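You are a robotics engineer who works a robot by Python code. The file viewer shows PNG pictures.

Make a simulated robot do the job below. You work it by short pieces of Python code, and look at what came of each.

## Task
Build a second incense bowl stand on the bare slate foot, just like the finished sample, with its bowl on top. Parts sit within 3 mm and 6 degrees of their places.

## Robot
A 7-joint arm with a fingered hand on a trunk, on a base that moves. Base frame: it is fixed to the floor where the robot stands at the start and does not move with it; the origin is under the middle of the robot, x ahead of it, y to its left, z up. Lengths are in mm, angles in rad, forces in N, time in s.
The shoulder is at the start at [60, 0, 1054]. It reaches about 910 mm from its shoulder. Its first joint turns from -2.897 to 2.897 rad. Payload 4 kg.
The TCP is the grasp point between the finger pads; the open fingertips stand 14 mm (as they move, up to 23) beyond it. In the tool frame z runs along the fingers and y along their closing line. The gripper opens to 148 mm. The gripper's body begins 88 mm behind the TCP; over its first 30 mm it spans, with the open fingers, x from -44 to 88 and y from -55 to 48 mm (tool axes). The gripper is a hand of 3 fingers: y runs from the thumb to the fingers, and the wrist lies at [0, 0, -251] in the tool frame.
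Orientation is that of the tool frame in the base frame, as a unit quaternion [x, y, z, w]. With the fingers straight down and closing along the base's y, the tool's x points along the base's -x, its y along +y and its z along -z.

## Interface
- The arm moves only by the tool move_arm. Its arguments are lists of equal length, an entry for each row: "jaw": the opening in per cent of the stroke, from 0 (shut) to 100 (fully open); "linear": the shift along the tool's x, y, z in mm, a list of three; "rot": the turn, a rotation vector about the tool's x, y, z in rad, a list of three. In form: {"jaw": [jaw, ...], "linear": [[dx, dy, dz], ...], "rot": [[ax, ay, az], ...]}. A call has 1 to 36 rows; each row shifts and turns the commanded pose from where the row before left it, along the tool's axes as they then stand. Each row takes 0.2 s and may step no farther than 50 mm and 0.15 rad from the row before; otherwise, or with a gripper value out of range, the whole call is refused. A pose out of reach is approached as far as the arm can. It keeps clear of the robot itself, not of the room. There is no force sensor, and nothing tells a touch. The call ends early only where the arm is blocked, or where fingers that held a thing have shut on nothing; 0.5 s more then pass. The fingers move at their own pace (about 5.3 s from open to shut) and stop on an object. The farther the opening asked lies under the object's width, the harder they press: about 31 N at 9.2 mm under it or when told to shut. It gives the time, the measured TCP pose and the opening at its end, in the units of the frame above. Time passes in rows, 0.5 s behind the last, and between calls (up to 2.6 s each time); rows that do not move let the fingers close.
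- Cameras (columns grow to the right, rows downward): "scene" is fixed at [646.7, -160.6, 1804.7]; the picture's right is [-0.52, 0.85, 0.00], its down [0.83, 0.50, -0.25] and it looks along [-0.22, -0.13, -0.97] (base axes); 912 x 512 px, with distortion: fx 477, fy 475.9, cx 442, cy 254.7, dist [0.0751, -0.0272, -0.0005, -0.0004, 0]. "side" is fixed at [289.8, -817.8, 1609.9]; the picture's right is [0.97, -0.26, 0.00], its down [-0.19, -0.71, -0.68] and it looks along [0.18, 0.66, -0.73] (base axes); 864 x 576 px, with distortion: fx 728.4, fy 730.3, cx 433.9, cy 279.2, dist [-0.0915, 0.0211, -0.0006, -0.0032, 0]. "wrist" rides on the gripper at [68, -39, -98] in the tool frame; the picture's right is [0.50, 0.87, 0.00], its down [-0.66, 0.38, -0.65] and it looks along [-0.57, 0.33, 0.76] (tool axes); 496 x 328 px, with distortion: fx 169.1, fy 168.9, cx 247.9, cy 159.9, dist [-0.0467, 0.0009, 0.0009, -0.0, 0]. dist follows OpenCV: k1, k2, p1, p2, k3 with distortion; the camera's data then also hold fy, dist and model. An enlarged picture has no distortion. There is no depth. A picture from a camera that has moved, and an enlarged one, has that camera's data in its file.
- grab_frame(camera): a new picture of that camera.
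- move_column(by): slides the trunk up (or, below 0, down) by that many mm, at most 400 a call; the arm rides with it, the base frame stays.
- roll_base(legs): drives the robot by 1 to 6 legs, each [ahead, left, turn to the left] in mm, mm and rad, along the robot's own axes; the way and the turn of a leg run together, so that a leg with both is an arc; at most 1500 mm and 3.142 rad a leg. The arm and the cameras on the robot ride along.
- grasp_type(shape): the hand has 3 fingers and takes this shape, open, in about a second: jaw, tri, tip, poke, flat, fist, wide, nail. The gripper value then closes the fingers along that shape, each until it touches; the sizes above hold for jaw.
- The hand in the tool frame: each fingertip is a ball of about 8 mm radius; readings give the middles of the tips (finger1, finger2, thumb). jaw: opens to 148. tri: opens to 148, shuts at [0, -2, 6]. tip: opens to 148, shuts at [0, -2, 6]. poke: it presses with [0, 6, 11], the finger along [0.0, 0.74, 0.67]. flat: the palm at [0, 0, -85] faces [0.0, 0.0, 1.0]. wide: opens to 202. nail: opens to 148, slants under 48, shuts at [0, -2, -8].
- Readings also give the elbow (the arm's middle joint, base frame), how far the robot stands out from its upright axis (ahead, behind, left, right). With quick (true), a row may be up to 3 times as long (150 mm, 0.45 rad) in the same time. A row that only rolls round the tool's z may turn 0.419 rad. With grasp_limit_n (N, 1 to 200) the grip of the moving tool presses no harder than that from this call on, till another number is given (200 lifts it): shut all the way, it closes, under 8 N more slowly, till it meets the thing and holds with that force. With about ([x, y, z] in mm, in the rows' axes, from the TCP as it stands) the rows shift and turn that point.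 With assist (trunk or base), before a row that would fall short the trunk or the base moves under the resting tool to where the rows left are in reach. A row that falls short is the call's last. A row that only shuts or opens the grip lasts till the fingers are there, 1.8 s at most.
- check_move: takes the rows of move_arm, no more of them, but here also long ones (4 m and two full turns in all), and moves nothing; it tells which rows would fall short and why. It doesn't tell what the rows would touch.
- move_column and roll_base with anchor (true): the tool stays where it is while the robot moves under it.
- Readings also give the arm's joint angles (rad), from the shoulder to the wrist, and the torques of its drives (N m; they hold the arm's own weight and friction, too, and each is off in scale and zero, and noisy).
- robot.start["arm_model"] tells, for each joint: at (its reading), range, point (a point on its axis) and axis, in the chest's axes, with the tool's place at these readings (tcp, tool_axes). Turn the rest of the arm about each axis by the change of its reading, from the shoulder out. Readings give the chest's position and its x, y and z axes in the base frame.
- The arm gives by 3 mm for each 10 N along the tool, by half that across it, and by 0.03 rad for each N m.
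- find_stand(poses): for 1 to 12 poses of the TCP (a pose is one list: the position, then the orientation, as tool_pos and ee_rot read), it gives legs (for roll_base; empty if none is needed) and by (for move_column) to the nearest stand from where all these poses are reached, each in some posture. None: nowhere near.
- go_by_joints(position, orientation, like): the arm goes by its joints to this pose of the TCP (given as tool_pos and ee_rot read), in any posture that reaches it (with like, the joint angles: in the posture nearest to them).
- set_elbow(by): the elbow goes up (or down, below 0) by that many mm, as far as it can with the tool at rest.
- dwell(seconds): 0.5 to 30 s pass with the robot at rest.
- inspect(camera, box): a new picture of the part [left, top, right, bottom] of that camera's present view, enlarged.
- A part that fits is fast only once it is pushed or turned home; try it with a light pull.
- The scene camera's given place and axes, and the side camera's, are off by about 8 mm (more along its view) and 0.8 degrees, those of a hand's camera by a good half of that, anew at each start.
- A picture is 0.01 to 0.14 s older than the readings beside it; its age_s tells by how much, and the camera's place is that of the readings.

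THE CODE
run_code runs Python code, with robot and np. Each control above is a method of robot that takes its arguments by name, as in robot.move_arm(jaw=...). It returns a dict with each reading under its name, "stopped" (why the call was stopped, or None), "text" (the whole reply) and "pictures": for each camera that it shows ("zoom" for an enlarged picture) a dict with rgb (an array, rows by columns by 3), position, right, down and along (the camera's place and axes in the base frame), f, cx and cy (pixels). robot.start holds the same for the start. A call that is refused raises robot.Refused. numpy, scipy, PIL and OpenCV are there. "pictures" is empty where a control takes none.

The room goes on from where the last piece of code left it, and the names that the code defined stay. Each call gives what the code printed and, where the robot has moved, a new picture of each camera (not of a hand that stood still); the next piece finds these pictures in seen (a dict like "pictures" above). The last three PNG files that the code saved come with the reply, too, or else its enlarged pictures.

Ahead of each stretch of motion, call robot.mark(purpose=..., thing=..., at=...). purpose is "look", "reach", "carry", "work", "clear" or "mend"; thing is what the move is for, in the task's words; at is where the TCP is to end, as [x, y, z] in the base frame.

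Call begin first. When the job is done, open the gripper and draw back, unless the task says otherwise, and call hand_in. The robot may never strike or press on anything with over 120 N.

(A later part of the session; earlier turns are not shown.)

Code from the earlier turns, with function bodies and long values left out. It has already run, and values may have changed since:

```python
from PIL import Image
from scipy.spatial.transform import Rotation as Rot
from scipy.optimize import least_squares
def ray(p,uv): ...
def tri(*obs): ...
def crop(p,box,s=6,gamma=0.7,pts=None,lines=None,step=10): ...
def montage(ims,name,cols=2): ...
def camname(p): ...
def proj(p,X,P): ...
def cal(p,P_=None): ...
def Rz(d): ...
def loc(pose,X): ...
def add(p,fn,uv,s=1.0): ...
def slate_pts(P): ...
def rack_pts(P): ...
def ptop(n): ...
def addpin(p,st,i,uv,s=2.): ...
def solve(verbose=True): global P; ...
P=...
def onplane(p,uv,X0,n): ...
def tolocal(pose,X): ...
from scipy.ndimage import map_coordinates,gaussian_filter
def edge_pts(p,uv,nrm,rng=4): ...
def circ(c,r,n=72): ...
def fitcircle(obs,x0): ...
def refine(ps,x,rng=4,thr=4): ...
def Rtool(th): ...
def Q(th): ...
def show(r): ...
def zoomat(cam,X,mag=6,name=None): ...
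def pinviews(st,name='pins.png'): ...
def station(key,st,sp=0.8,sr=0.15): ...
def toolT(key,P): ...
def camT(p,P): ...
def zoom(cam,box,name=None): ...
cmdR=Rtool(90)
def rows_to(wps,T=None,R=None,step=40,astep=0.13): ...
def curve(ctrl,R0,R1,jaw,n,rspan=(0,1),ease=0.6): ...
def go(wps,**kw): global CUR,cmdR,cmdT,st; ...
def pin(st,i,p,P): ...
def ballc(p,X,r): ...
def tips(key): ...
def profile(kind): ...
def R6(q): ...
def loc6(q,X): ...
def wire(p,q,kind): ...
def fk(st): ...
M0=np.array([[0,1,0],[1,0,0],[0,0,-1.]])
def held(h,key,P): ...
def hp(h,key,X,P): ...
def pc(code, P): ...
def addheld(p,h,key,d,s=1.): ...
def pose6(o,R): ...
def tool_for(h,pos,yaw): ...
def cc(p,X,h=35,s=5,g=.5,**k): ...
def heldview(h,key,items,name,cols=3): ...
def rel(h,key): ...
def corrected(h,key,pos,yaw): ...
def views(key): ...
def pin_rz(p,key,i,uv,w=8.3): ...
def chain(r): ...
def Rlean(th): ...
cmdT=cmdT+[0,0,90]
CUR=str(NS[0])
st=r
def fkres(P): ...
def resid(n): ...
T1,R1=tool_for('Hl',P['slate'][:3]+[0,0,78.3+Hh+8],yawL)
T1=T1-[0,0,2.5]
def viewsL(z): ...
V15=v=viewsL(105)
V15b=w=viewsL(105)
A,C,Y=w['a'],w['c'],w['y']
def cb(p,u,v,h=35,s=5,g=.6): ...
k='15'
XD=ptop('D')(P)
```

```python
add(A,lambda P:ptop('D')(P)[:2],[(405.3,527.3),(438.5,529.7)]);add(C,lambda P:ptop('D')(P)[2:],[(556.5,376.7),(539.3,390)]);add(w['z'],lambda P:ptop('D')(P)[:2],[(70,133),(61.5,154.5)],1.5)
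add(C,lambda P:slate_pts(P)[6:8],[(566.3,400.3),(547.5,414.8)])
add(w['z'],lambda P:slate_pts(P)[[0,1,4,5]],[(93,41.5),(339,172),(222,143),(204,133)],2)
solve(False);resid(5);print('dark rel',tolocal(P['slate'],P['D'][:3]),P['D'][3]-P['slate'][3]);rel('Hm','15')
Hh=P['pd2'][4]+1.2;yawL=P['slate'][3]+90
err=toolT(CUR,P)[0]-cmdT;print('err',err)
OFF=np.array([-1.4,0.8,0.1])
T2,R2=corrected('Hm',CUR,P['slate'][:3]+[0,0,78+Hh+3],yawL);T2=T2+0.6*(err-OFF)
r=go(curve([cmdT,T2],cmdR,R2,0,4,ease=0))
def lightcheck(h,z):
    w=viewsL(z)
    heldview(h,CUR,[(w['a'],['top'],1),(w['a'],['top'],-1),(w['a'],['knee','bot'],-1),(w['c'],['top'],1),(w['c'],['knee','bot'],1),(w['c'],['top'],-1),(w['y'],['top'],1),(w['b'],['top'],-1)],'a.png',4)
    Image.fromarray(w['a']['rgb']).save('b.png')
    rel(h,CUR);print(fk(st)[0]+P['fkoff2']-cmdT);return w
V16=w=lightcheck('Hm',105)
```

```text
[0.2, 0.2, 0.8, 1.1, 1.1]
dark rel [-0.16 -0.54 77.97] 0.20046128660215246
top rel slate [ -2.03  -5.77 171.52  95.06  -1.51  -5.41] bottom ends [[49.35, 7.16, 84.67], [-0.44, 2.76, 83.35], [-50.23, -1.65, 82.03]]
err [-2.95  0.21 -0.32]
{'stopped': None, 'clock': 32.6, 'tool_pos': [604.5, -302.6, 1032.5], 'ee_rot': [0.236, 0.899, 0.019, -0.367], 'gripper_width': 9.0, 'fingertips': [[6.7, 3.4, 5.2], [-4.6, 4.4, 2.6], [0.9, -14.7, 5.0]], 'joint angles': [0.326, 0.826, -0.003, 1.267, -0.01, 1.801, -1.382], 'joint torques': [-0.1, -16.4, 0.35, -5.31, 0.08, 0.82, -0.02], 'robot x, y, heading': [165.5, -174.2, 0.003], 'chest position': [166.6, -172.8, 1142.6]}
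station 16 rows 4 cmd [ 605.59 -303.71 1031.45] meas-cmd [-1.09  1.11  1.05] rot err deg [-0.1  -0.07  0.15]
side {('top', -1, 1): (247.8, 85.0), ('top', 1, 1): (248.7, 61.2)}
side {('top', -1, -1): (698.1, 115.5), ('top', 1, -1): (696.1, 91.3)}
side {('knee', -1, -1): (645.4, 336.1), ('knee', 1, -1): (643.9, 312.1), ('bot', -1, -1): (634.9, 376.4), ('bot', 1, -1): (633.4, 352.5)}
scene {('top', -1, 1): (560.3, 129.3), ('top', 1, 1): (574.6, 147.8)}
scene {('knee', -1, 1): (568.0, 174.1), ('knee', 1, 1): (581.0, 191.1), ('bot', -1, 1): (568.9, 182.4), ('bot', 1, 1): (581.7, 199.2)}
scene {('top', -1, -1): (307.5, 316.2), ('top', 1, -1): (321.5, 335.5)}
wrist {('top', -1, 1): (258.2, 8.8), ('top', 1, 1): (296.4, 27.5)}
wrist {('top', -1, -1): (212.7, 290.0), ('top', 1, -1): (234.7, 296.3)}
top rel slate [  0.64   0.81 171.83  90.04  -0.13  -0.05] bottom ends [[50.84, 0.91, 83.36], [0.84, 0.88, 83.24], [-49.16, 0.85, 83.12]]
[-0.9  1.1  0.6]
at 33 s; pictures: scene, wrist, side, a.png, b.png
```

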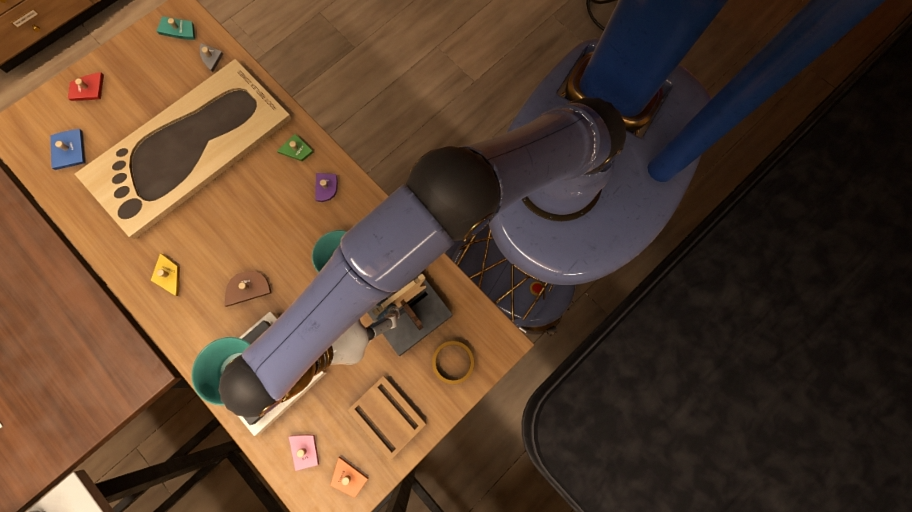

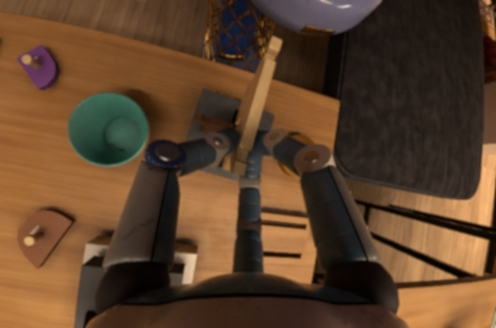

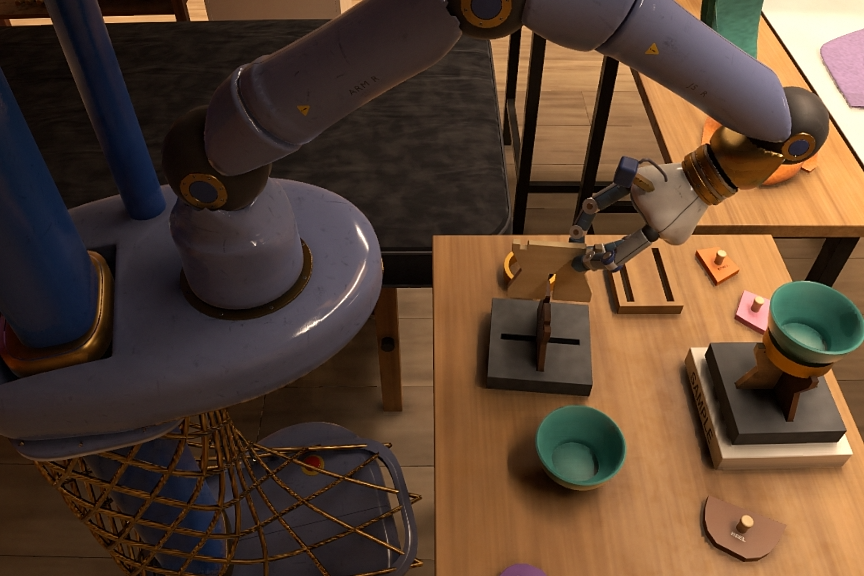

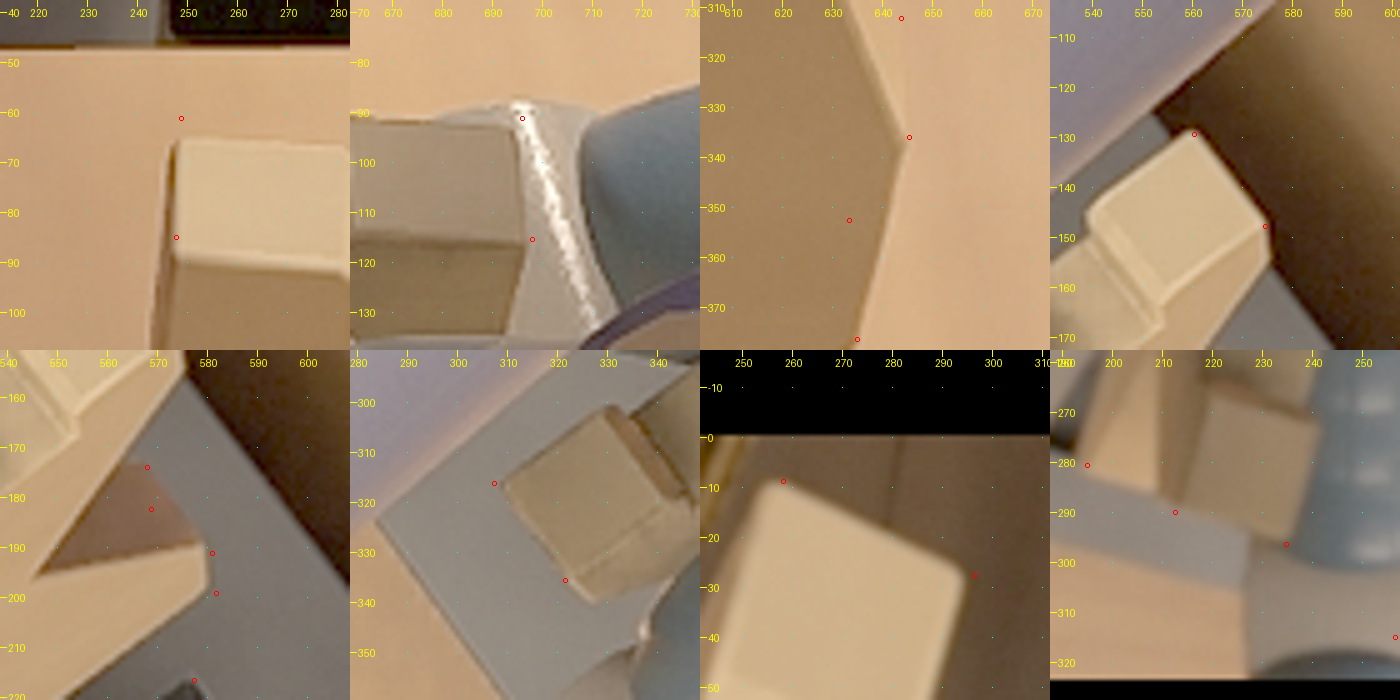

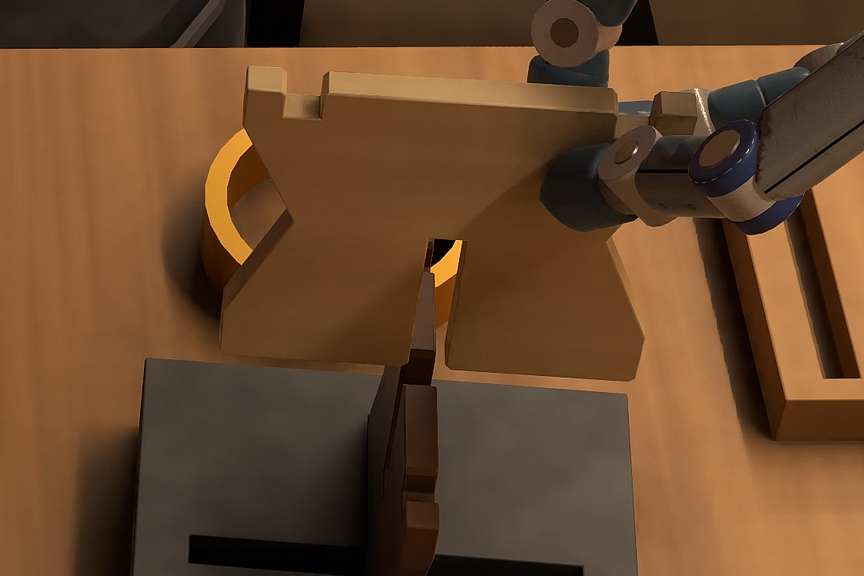

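```python
def fitplate(obs,h):
    q0=pose6(*held(h,CUR,P))
    def res(q): return np.concatenate([(proj(p,loc6(q,[pc(c,P) for c in d]),P)-np.array(list(d.values()))).ravel() for p,d in obs]+[(q-q0)/np.array([3,3,3,2,2,2])])
    S_=least_squares(res,q0);q=S_.x;print('max res',np.abs(S_.fun).max())
    T,R=toolT(CUR,P);P['Hn']=np.r_[R.T@(q[:3]-T),np.degrees(Rot.from_matrix(M0.T@R.T@R6(q)).as_rotvec())];rel('Hn',CUR);return q
q=fitplate([(w['a'],{('top',1,1):(247.7,65.3),('top',-1,1):(247,89.7),('top',1,-1):(694.5,93),('top',-1,-1):(696.7,117.5),('knee',-1,-1):(644.3,337.5),('bot',-1,-1):(634,377.5)}),
 (w['c'],{('top',-1,1):(559.7,128),('top',1,1):(574.7,146.5),('sh',1,1):(575.7,155.3),('knee',-1,1):(566.7,172.5),('knee',1,1):(579.5,189.5),('bot',1,1):(580.3,198.3),('top',-1,-1):(308.3,316.5),('top',1,-1):(322.7,335.5),('sh',1,-1):(327,340.3)})],'Hm')
```

```text
max res 1.2897831459943632
top rel slate [  0.45   0.58 171.09  90.44  -0.22   0.02] bottom ends [[50.79, 0.93, 82.69], [0.79, 0.55, 82.5], [-49.21, 0.17, 82.31]]
at 33 s; pictures: none, as the robot has not moved
```

```python
S=Rz(P['slate'][3])
T2,R2=corrected('Hn',CUR,loc(P['slate'],[-0.05,-0.3,171])[0],yawL+0.05)
r=go([(T2-[0,0,z],R2,0) for z in (1,6,16,28,39,45)])
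V17=w=lightcheck('Hn',70)
```

```text
{'stopped': None, 'clock': 34.3, 'tool_pos': [603.0, -303.8, 987.1], 'ee_rot': [0.239, 0.897, 0.024, -0.37], 'gripper_width': 9.3, 'fingertips': [[6.7, 3.4, 5.2], [-3.1, 5.0, 2.9], [0.9, -14.7, 5.0]], 'joint angles': [0.335, 0.895, 0.0, 1.292, -0.007, 1.716, -1.382], 'joint torques': [-0.15, -17.68, 0.24, -4.48, 0.05, 0.76, 0.02], 'robot x, y, heading': [165.5, -174.2, 0.003], 'chest position': [166.7, -172.8, 1142.6]}
station 17 rows 6 cmd [ 604.71 -304.55  986.23] meas-cmd [-1.71  0.75  0.87] rot err deg [ 0.27 -0.   -0.03]
side {('top', -1, 1): (241.9, 129.2), ('top', 1, 1): (242.9, 105.3)}
side {('top', -1, -1): (674.0, 162.2), ('top', 1, -1): (672.4, 138.0)}
side {('knee', -1, -1): (623.9, 364.4), ('knee', 1, -1): (622.7, 340.5), ('bot', -1, -1): (613.8, 401.5), ('bot', 1, -1): (612.7, 377.7)}
scene {('top', -1, 1): (555.3, 137.4), ('top', 1, 1): (568.7, 154.9)}
scene {('knee', -1, 1): (563.6, 178.1), ('knee', 1, 1): (576.0, 194.4), ('bot', -1, 1): (564.7, 185.8), ('bot', 1, 1): (576.9, 201.7)}
scene {('top', -1, -1): (316.4, 313.8), ('top', 1, -1): (329.6, 332.0)}
wrist {('top', -1, 1): (253.9, 9.9), ('top', 1, 1): (292.0, 28.4)}
wrist {('top', -1, -1): (212.9, 289.5), ('top', 1, -1): (234.9, 295.6)}
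top rel slate [ -0.47  -0.85 125.89  89.87   0.19  -0.33] bottom ends [[49.24, -0.46, 37.13], [-0.76, -0.34, 37.3], [-50.76, -0.23, 37.47]]
[-2.32  0.83  0.65]
at 34 s; pictures: scene, wrist, side, a.png, b.png
```

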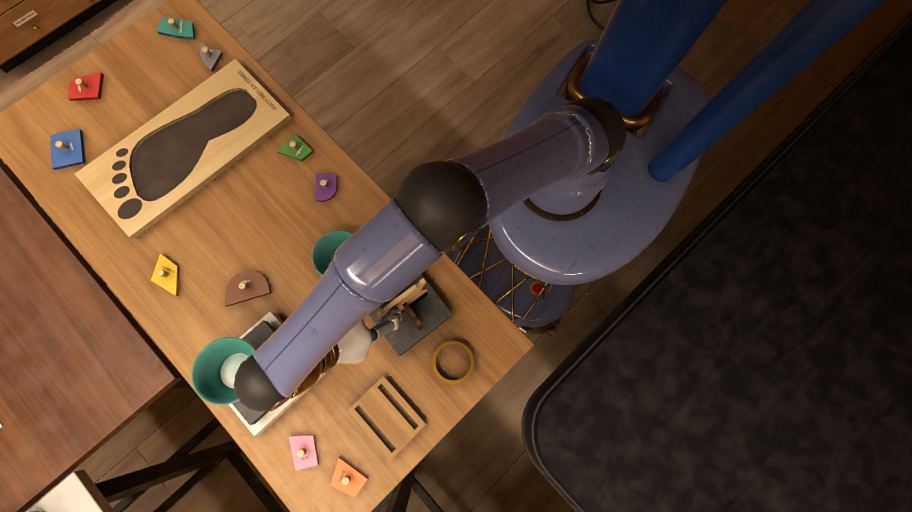

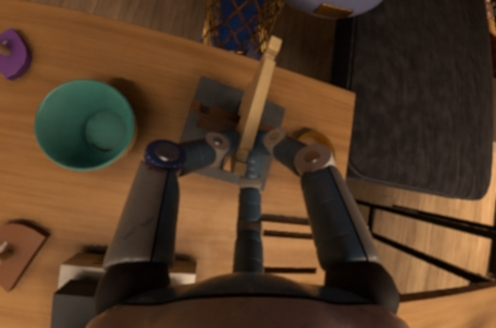

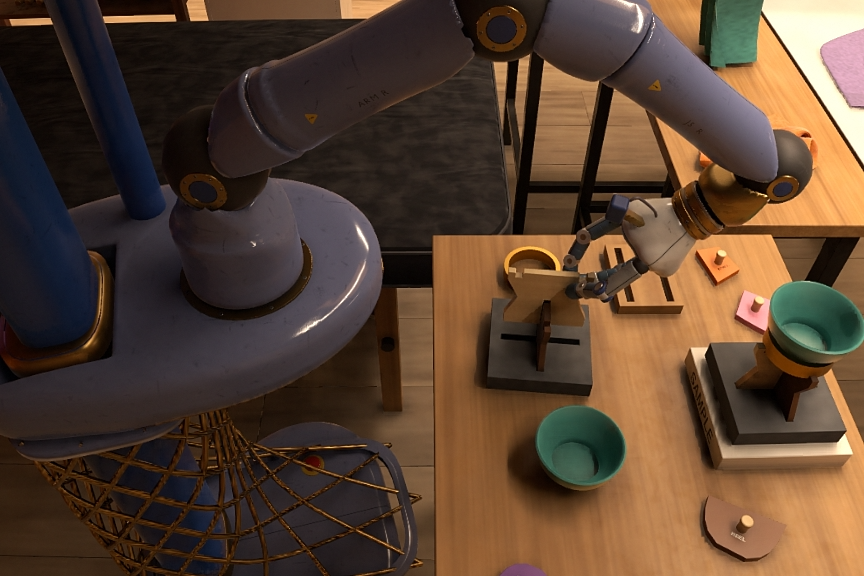

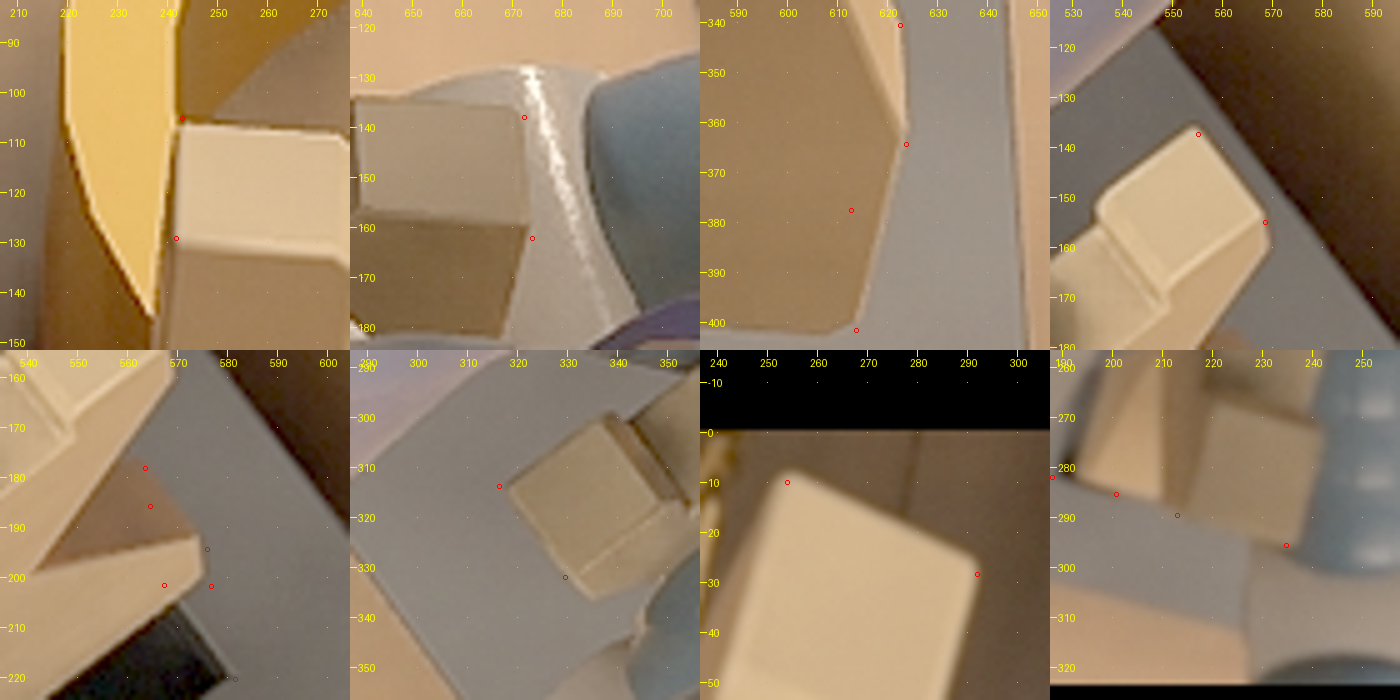

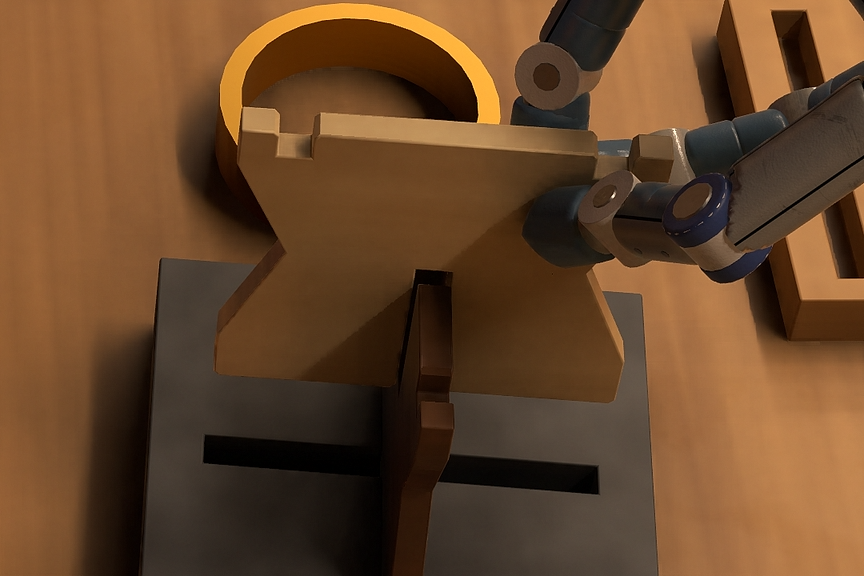

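```python
q=fitplate([(w['a'],{('top',1,1):(242.3,106),('top',-1,1):(241.3,131),('top',1,-1):(671.7,135.7),('top',-1,-1):(673.3,159.7),('knee',-1,-1):(623,363),('bot',-1,-1):(613.5,399.5)}),
 (w['c'],{('top',-1,1):(554.7,135.3),('top',1,1):(568,153),('sh',1,1):(569.7,160.5),('knee',1,1):(574.5,191.5),('bot',1,1):(575.5,200),('top',-1,-1):(317.7,313.7),('top',1,-1):(331.2,332),('sh',1,-1):(335.3,336.7)})],'Hn')
T2,R2=corrected('Hn',CUR,loc(P['slate'],[-0.2,-0.45,126])[0],yawL)
r=go([(T2-[0,0,z],R2,0) for z in (1,3.5,6.5,11,18,25,30.5,33.5)])
V18=w=lightcheck('Hn',50)
```

```text
max res 0.8857039220379193
top rel slate [ -0.69  -0.97 126.19  90.46   0.14  -0.19] bottom ends [[49.1, -0.28, 37.49], [-0.9, -0.68, 37.61], [-50.9, -1.08, 37.72]]
{'stopped': None, 'clock': 36.4, 'tool_pos': [603.8, -303.7, 952.6], 'ee_rot': [0.243, 0.897, 0.022, -0.368], 'gripper_width': 9.2, 'fingertips': [[6.7, 3.4, 5.2], [-3.1, 5.0, 2.9], [0.9, -14.7, 5.0]], 'joint angles': [0.335, 0.946, 0.002, 1.304, -0.005, 1.646, -1.37], 'joint torques': [0.01, -17.93, 0.3, -4.8, 0.01, 0.87, -0.02], 'robot x, y, heading': [165.5, -174.2, 0.003], 'chest position': [166.7, -172.8, 1142.6]}
station 18 rows 8 cmd [ 605.32 -304.56  952.6 ] meas-cmd [-1.52  0.86 -0.  ] rot err deg [ 0.06 -0.08  0.09]
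side {('top', -1, 1): (242.4, 177.0), ('top', 1, 1): (243.4, 153.5)}
side {('top', -1, -1): (661.7, 206.8), ('top', 1, -1): (660.1, 182.9)}
side {('knee', -1, -1): (616.1, 399.7), ('knee', 1, -1): (614.9, 376.1), ('bot', -1, -1): (607.0, 435.2), ('bot', 1, -1): (605.8, 411.7)}
scene {('top', -1, 1): (553.4, 148.2), ('top', 1, 1): (566.4, 165.1)}
scene {('knee', -1, 1): (559.3, 185.2), ('knee', 1, 1): (571.3, 200.9), ('bot', -1, 1): (560.0, 192.2), ('bot', 1, 1): (571.8, 207.6)}
scene {('top', -1, -1): (324.5, 318.8), ('top', 1, -1): (337.3, 336.3)}
wrist {('top', -1, 1): (251.5, 6.4), ('top', 1, 1): (289.8, 24.6)}
wrist {('top', -1, -1): (214.4, 289.4), ('top', 1, -1): (236.4, 295.3)}
top rel slate [-0.09 -0.3  91.57 90.13 -0.15  0.17] bottom ends [[50.14, -0.45, 3.11], [0.14, -0.56, 2.98], [-49.86, -0.67, 2.85]]
[-2.77  2.12  0.66]
at 36 s; pictures: scene, wrist, side, a.png, b.png
```

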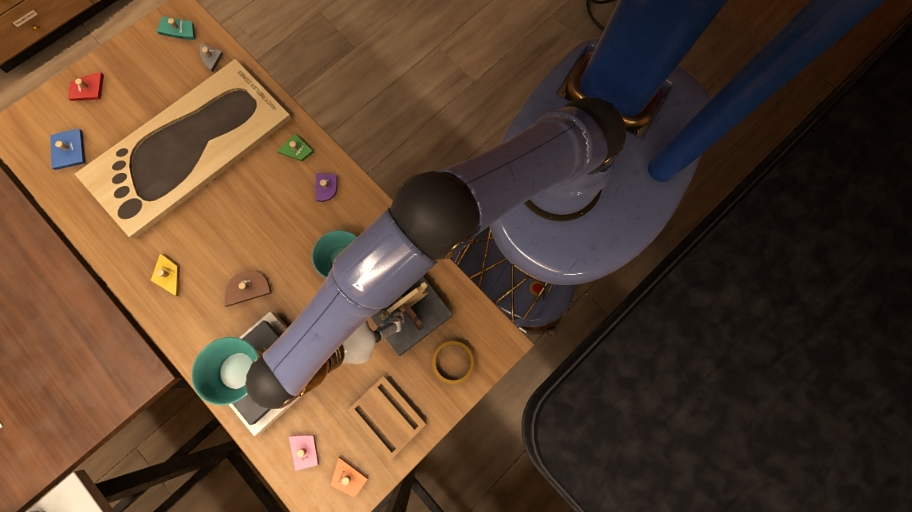

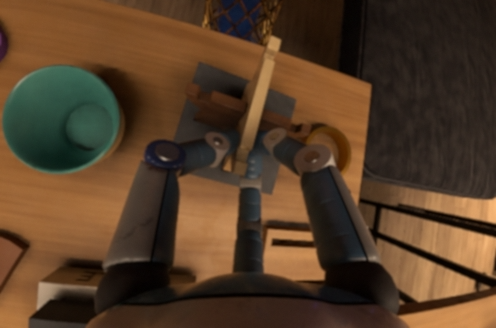

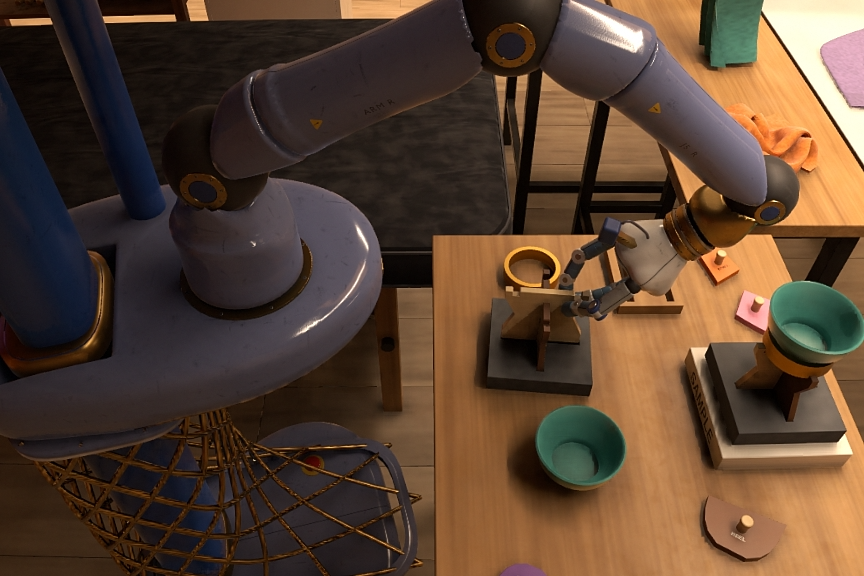

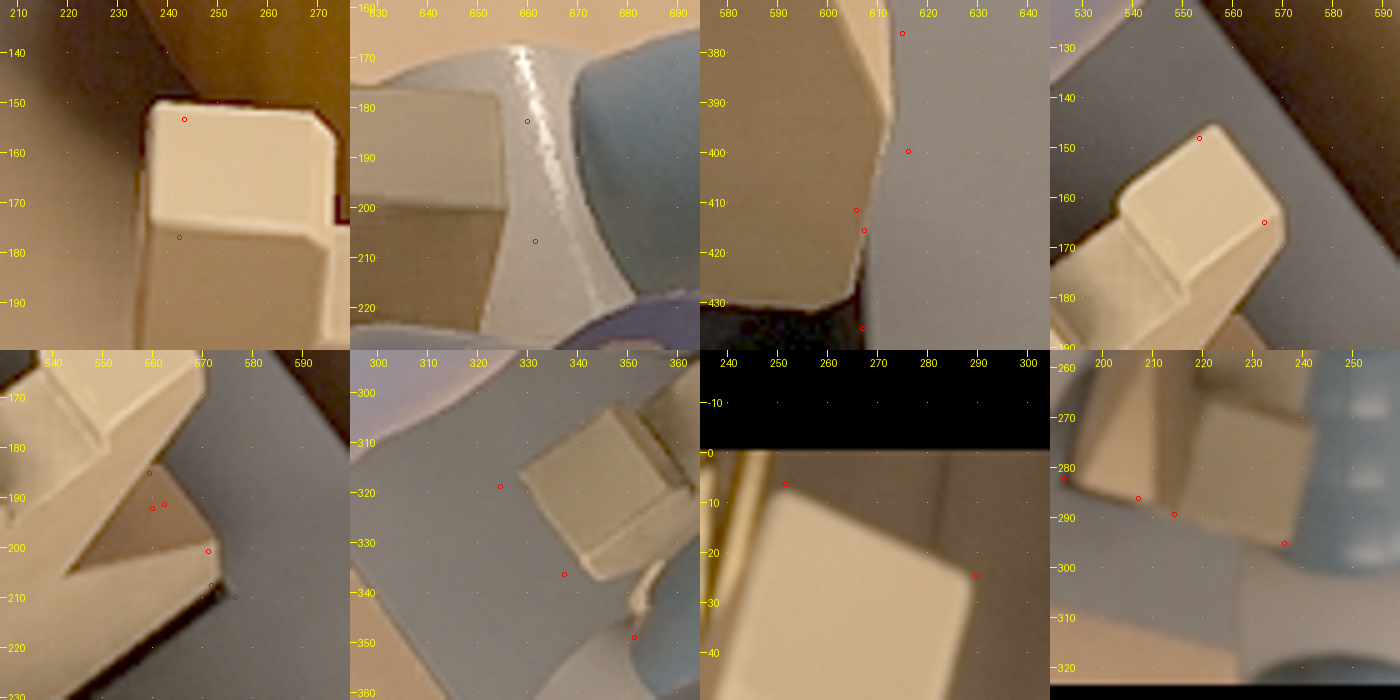

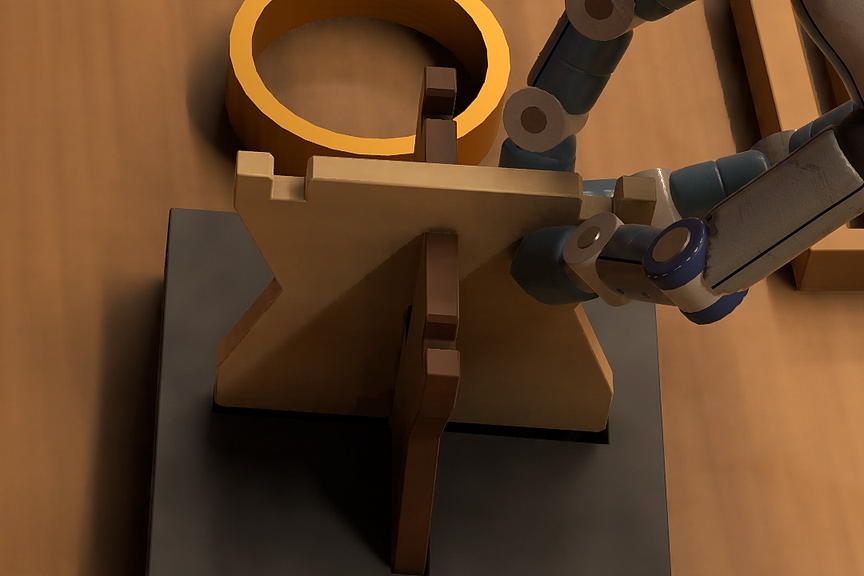

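```python
q=fitplate([(w['a'],{('top',1,1):(237.3,149.3),('top',-1,1):(236.3,174.3),('top',1,-1):(654.3,177.3),('top',-1,-1):(656,201),('knee',-1,-1):(612,393.5),('bot',-1,-1):(603.7,429)}),
 (w['c'],{('top',-1,1):(556.5,144.8),('top',1,1):(570,162),('sh',1,1):(570.7,169.3),('knee',-1,1):(561,182.5),('knee',1,1):(573.2,198.3),('bot',1,1):(573.7,206),('top',-1,-1):(328.3,316.3),('top',1,-1):(341.3,333.7),('sh',1,-1):(344.5,338)})],'Hn')
XS=slate_pts(P);XD=ptop('D')(P)
montage([cc(w['a'],XS[4:6],pts=proj(w['a'],XS,P)),cc(w['a'],XS[8:10],pts=proj(w['a'],XS,P)),cc(w['c'],XS[4:6],pts=proj(w['c'],XS,P)),cc(w['a'],XD[:2],pts=proj(w['a'],XD,P)),cc(w['a'],XD[2:],pts=proj(w['a'],XD,P)),cc(w['c'],XD[2:],pts=proj(w['c'],np.r_[XD,XS],P))],'a.png',3)
```

```text
max res 1.1973679853772694
top rel slate [-1.64 -0.13 92.89 90.35 -0.46  0.09] bottom ends [[49.07, 0.04, 4.71], [-0.93, -0.27, 4.31], [-50.92, -0.57, 3.9]]
at 36 s; pictures: a.png
```

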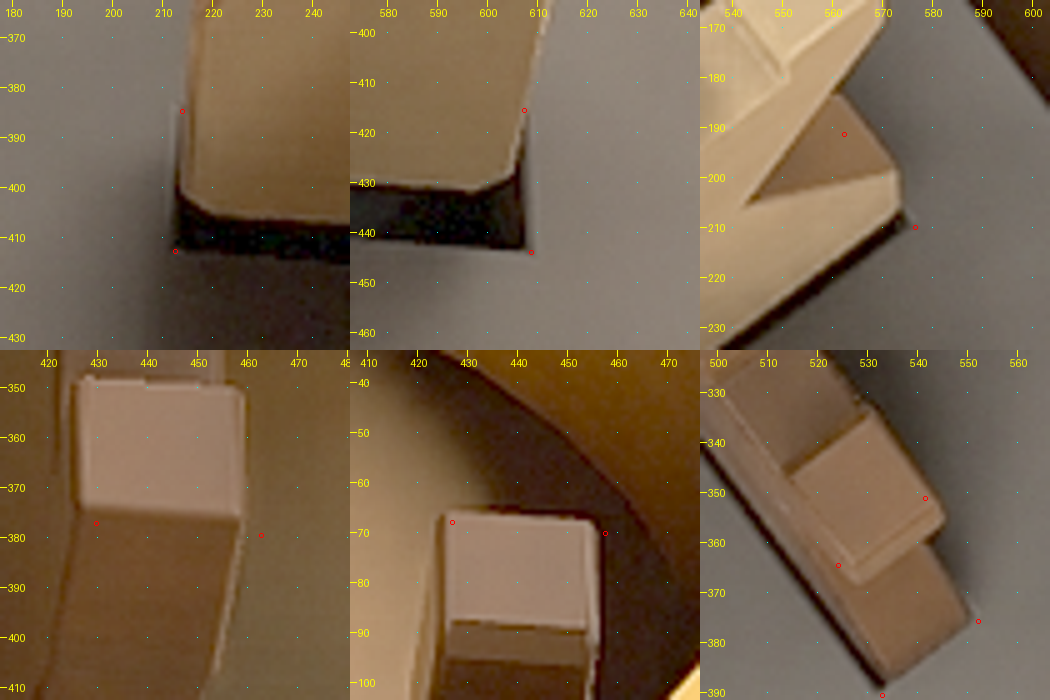

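```python
T2,R2=corrected('Hn',CUR,loc(P['slate'],[-0.3,0,92.9])[0],yawL)
r=go([(T2-[0,0,z],R2,0) for z in (1,3,5,7.5)])
V19=w=lightcheck('Hn',50)
```

```text
{'stopped': None, 'clock': 37.7, 'tool_pos': [605.5, -303.9, 945.0], 'ee_rot': [0.243, 0.895, 0.021, -0.373], 'gripper_width': 9.2, 'fingertips': [[6.7, 3.4, 5.2], [-3.1, 5.0, 2.9], [0.9, -14.7, 5.0]], 'joint angles': [0.333, 0.979, 0.002, 1.274, -0.005, 1.655, -1.368], 'joint torques': [-0.13, -18.2, 0.27, -4.38, 0.05, 0.77, 0.01], 'robot x, y, heading': [165.5, -174.2, 0.003], 'chest position': [166.6, -172.8, 1142.6]}
station 19 rows 4 cmd [ 606.45 -305.05  944.84] meas-cmd [-0.95  1.15  0.16] rot err deg [-0.14  0.14  0.44]
side {('top', -1, 1): (242.0, 191.2), ('top', 1, 1): (242.8, 167.8)}
side {('top', -1, -1): (658.7, 221.1), ('top', 1, -1): (657.0, 197.3)}
side {('knee', -1, -1): (612.2, 412.5), ('knee', 1, -1): (610.8, 388.9), ('bot', -1, -1): (602.8, 447.6), ('bot', 1, -1): (601.6, 424.2)}
scene {('top', -1, 1): (554.0, 152.7), ('top', 1, 1): (566.9, 169.5)}
scene {('knee', -1, 1): (560.4, 188.4), ('knee', 1, 1): (572.3, 203.9), ('bot', -1, 1): (561.1, 195.1), ('bot', 1, 1): (572.9, 210.4)}
scene {('top', -1, -1): (327.4, 323.5), ('top', 1, -1): (340.2, 340.8)}
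wrist {('top', -1, 1): (255.7, -5.9), ('top', 1, 1): (294.3, 12.4)}
wrist {('top', -1, -1): (217.4, 285.3), ('top', 1, -1): (239.7, 291.3)}
top rel slate [ 0.2   0.34 85.67 90.35  0.14  0.27] bottom ends [[49.99, 0.23, -3.04], [-0.01, -0.08, -2.92], [-50.01, -0.38, -2.8]]
[-1.23  2.49 -0.13]
at 38 s; pictures: scene, wrist, side, a.png, b.png
```

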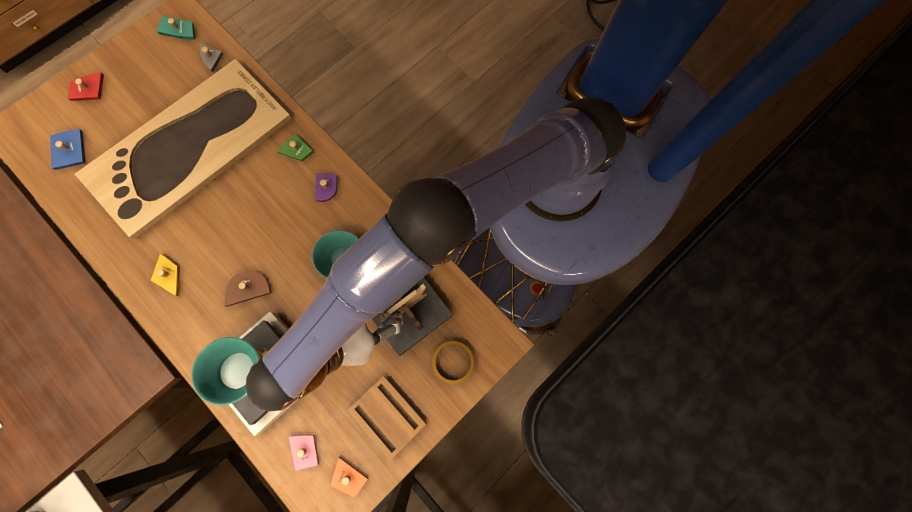

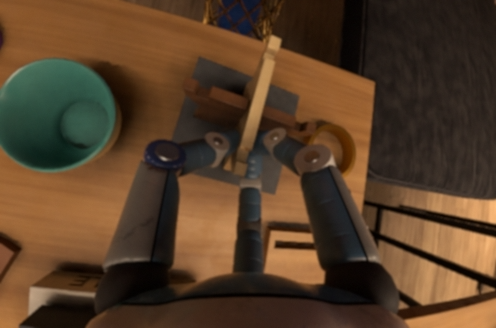

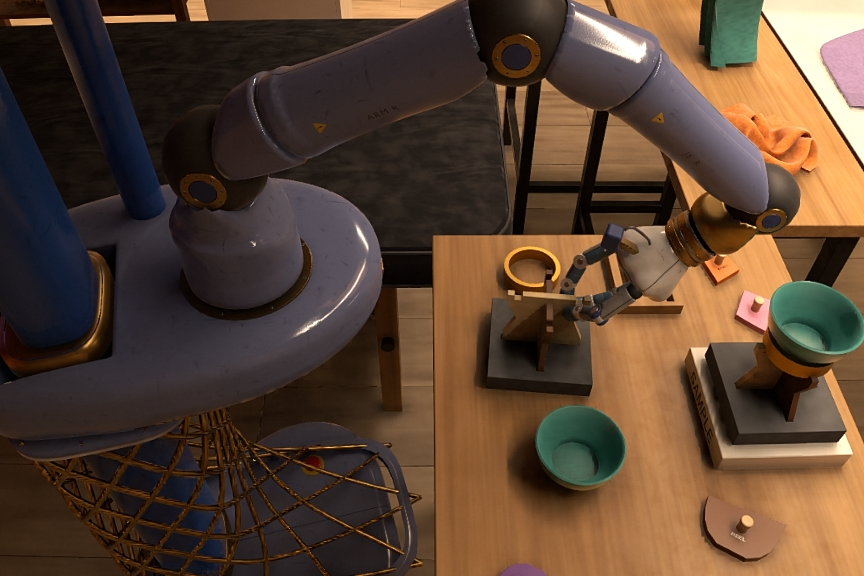

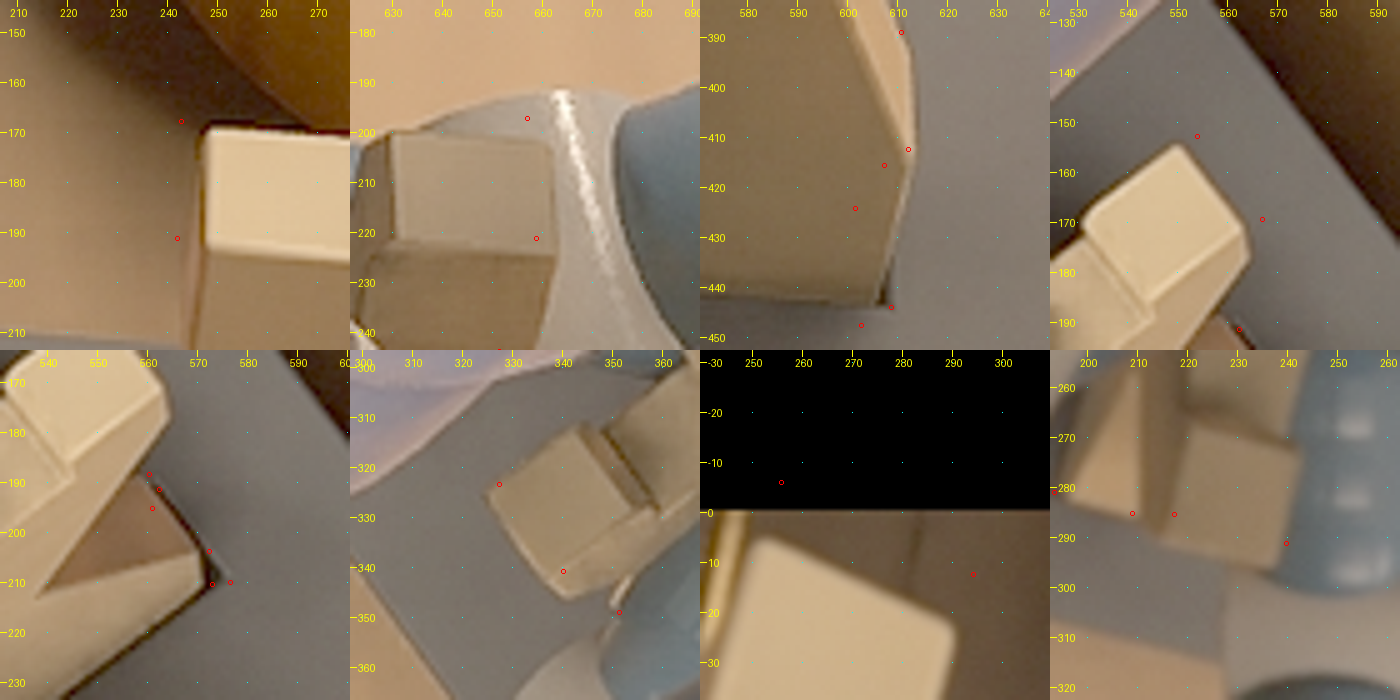

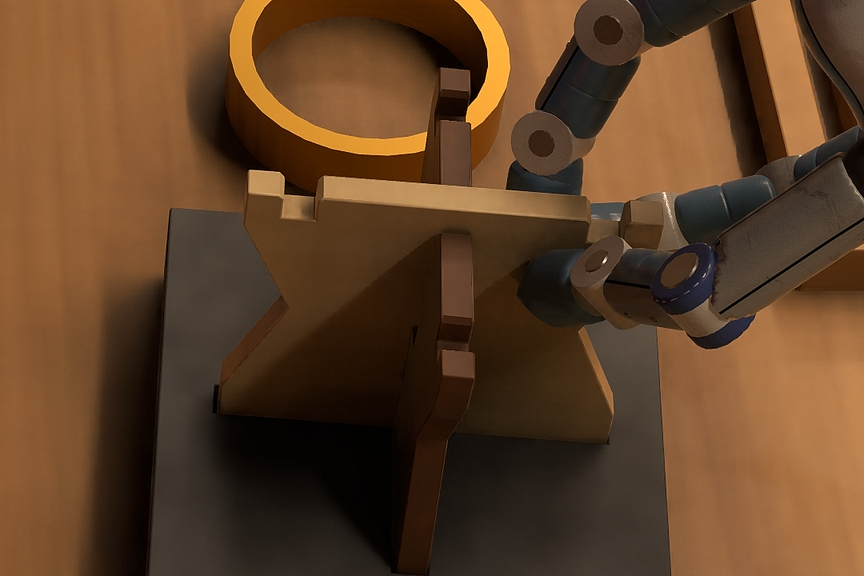

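```python
q=fitplate([(w['a'],{('top',1,1):(247.8,168.5),('top',-1,1):(247,193.3),('top',1,-1):(661.5,201.3),('top',-1,-1):(663.2,224.8),('knee',-1,-1):(612.5,415)}),
 (w['c'],{('top',-1,1):(550,153.8),('top',1,1):(563.3,170.7),('sh',1,1):(564.7,177.7),('knee',-1,1):(557.7,188.3),('knee',1,1):(570,203.7),('top',-1,-1):(324.3,325.3),('top',1,-1):(337.5,342.5),('sh',1,-1):(341.3,346.5)})],'Hn')
T2,R2=corrected('Hn',CUR,loc(P['slate'],[0.1,-0.1,78])[0],yawL);print(T2-cmdT)
r=go(curve([cmdT,T2+[0,0,4],T2],cmdR,R2,0,4,rspan=(0,.5),ease=0))
V20=w=lightcheck('Hn',50)
```

```text
max res 1.4076565881883027
top rel slate [ 1.45  0.04 85.21 90.47  0.74  0.27] bottom ends [[50.31, 0.01, -4.02], [0.32, -0.39, -3.37], [-49.68, -0.8, -2.73]]
[-1.13  0.09 -6.76]
{'stopped': None, 'clock': 39.0, 'tool_pos': [605.7, -303.2, 939.7], 'ee_rot': [0.25, 0.896, 0.026, -0.366], 'gripper_width': 9.2, 'fingertips': [[6.7, 3.4, 5.2], [-3.1, 5.0, 2.9], [0.9, -14.7, 5.0]], 'joint angles': [0.342, 0.977, 0.002, 1.292, 0.002, 1.623, -1.367], 'joint torques': [-0.33, -17.56, 0.3, -4.45, 0.07, 0.28, 0.05], 'robot x, y, heading': [165.5, -174.2, 0.003], 'chest position': [166.4, -172.7, 1142.7]}
station 20 rows 4 cmd [ 605.32 -304.96  938.08] meas-cmd [0.38 1.76 1.62] rot err deg [-0.12  0.05 -0.01]
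side {('top', -1, 1): (243.6, 204.4), ('top', 1, 1): (244.8, 180.9)}
side {('top', -1, -1): (658.0, 237.5), ('top', 1, -1): (656.8, 213.6)}
side {('knee', -1, -1): (612.8, 425.7), ('knee', 1, -1): (611.9, 402.2), ('bot', -1, -1): (603.7, 460.3), ('bot', 1, -1): (602.9, 436.9)}
scene {('top', -1, 1): (555.3, 160.9), ('top', 1, 1): (568.0, 177.7)}
scene {('knee', -1, 1): (561.7, 197.0), ('knee', 1, 1): (573.4, 212.6), ('bot', -1, 1): (562.4, 203.8), ('bot', 1, 1): (573.9, 219.1)}
scene {('top', -1, -1): (327.9, 327.3), ('top', 1, -1): (340.4, 344.7)}
wrist {('top', -1, 1): (252.0, -0.9), ('top', 1, 1): (290.7, 17.4)}
wrist {('top', -1, -1): (215.4, 288.8), ('top', 1, -1): (237.5, 294.6)}
top rel slate [ 1.06  1.19 79.41 89.55 -0.08 -0.06] bottom ends [[51.19, 0.88, -9.11], [1.19, 1.28, -9.18], [-48.81, 1.67, -9.25]]
[-1.14  0.86  0.21]
at 39 s; pictures: scene, wrist, side, a.png, b.png
```

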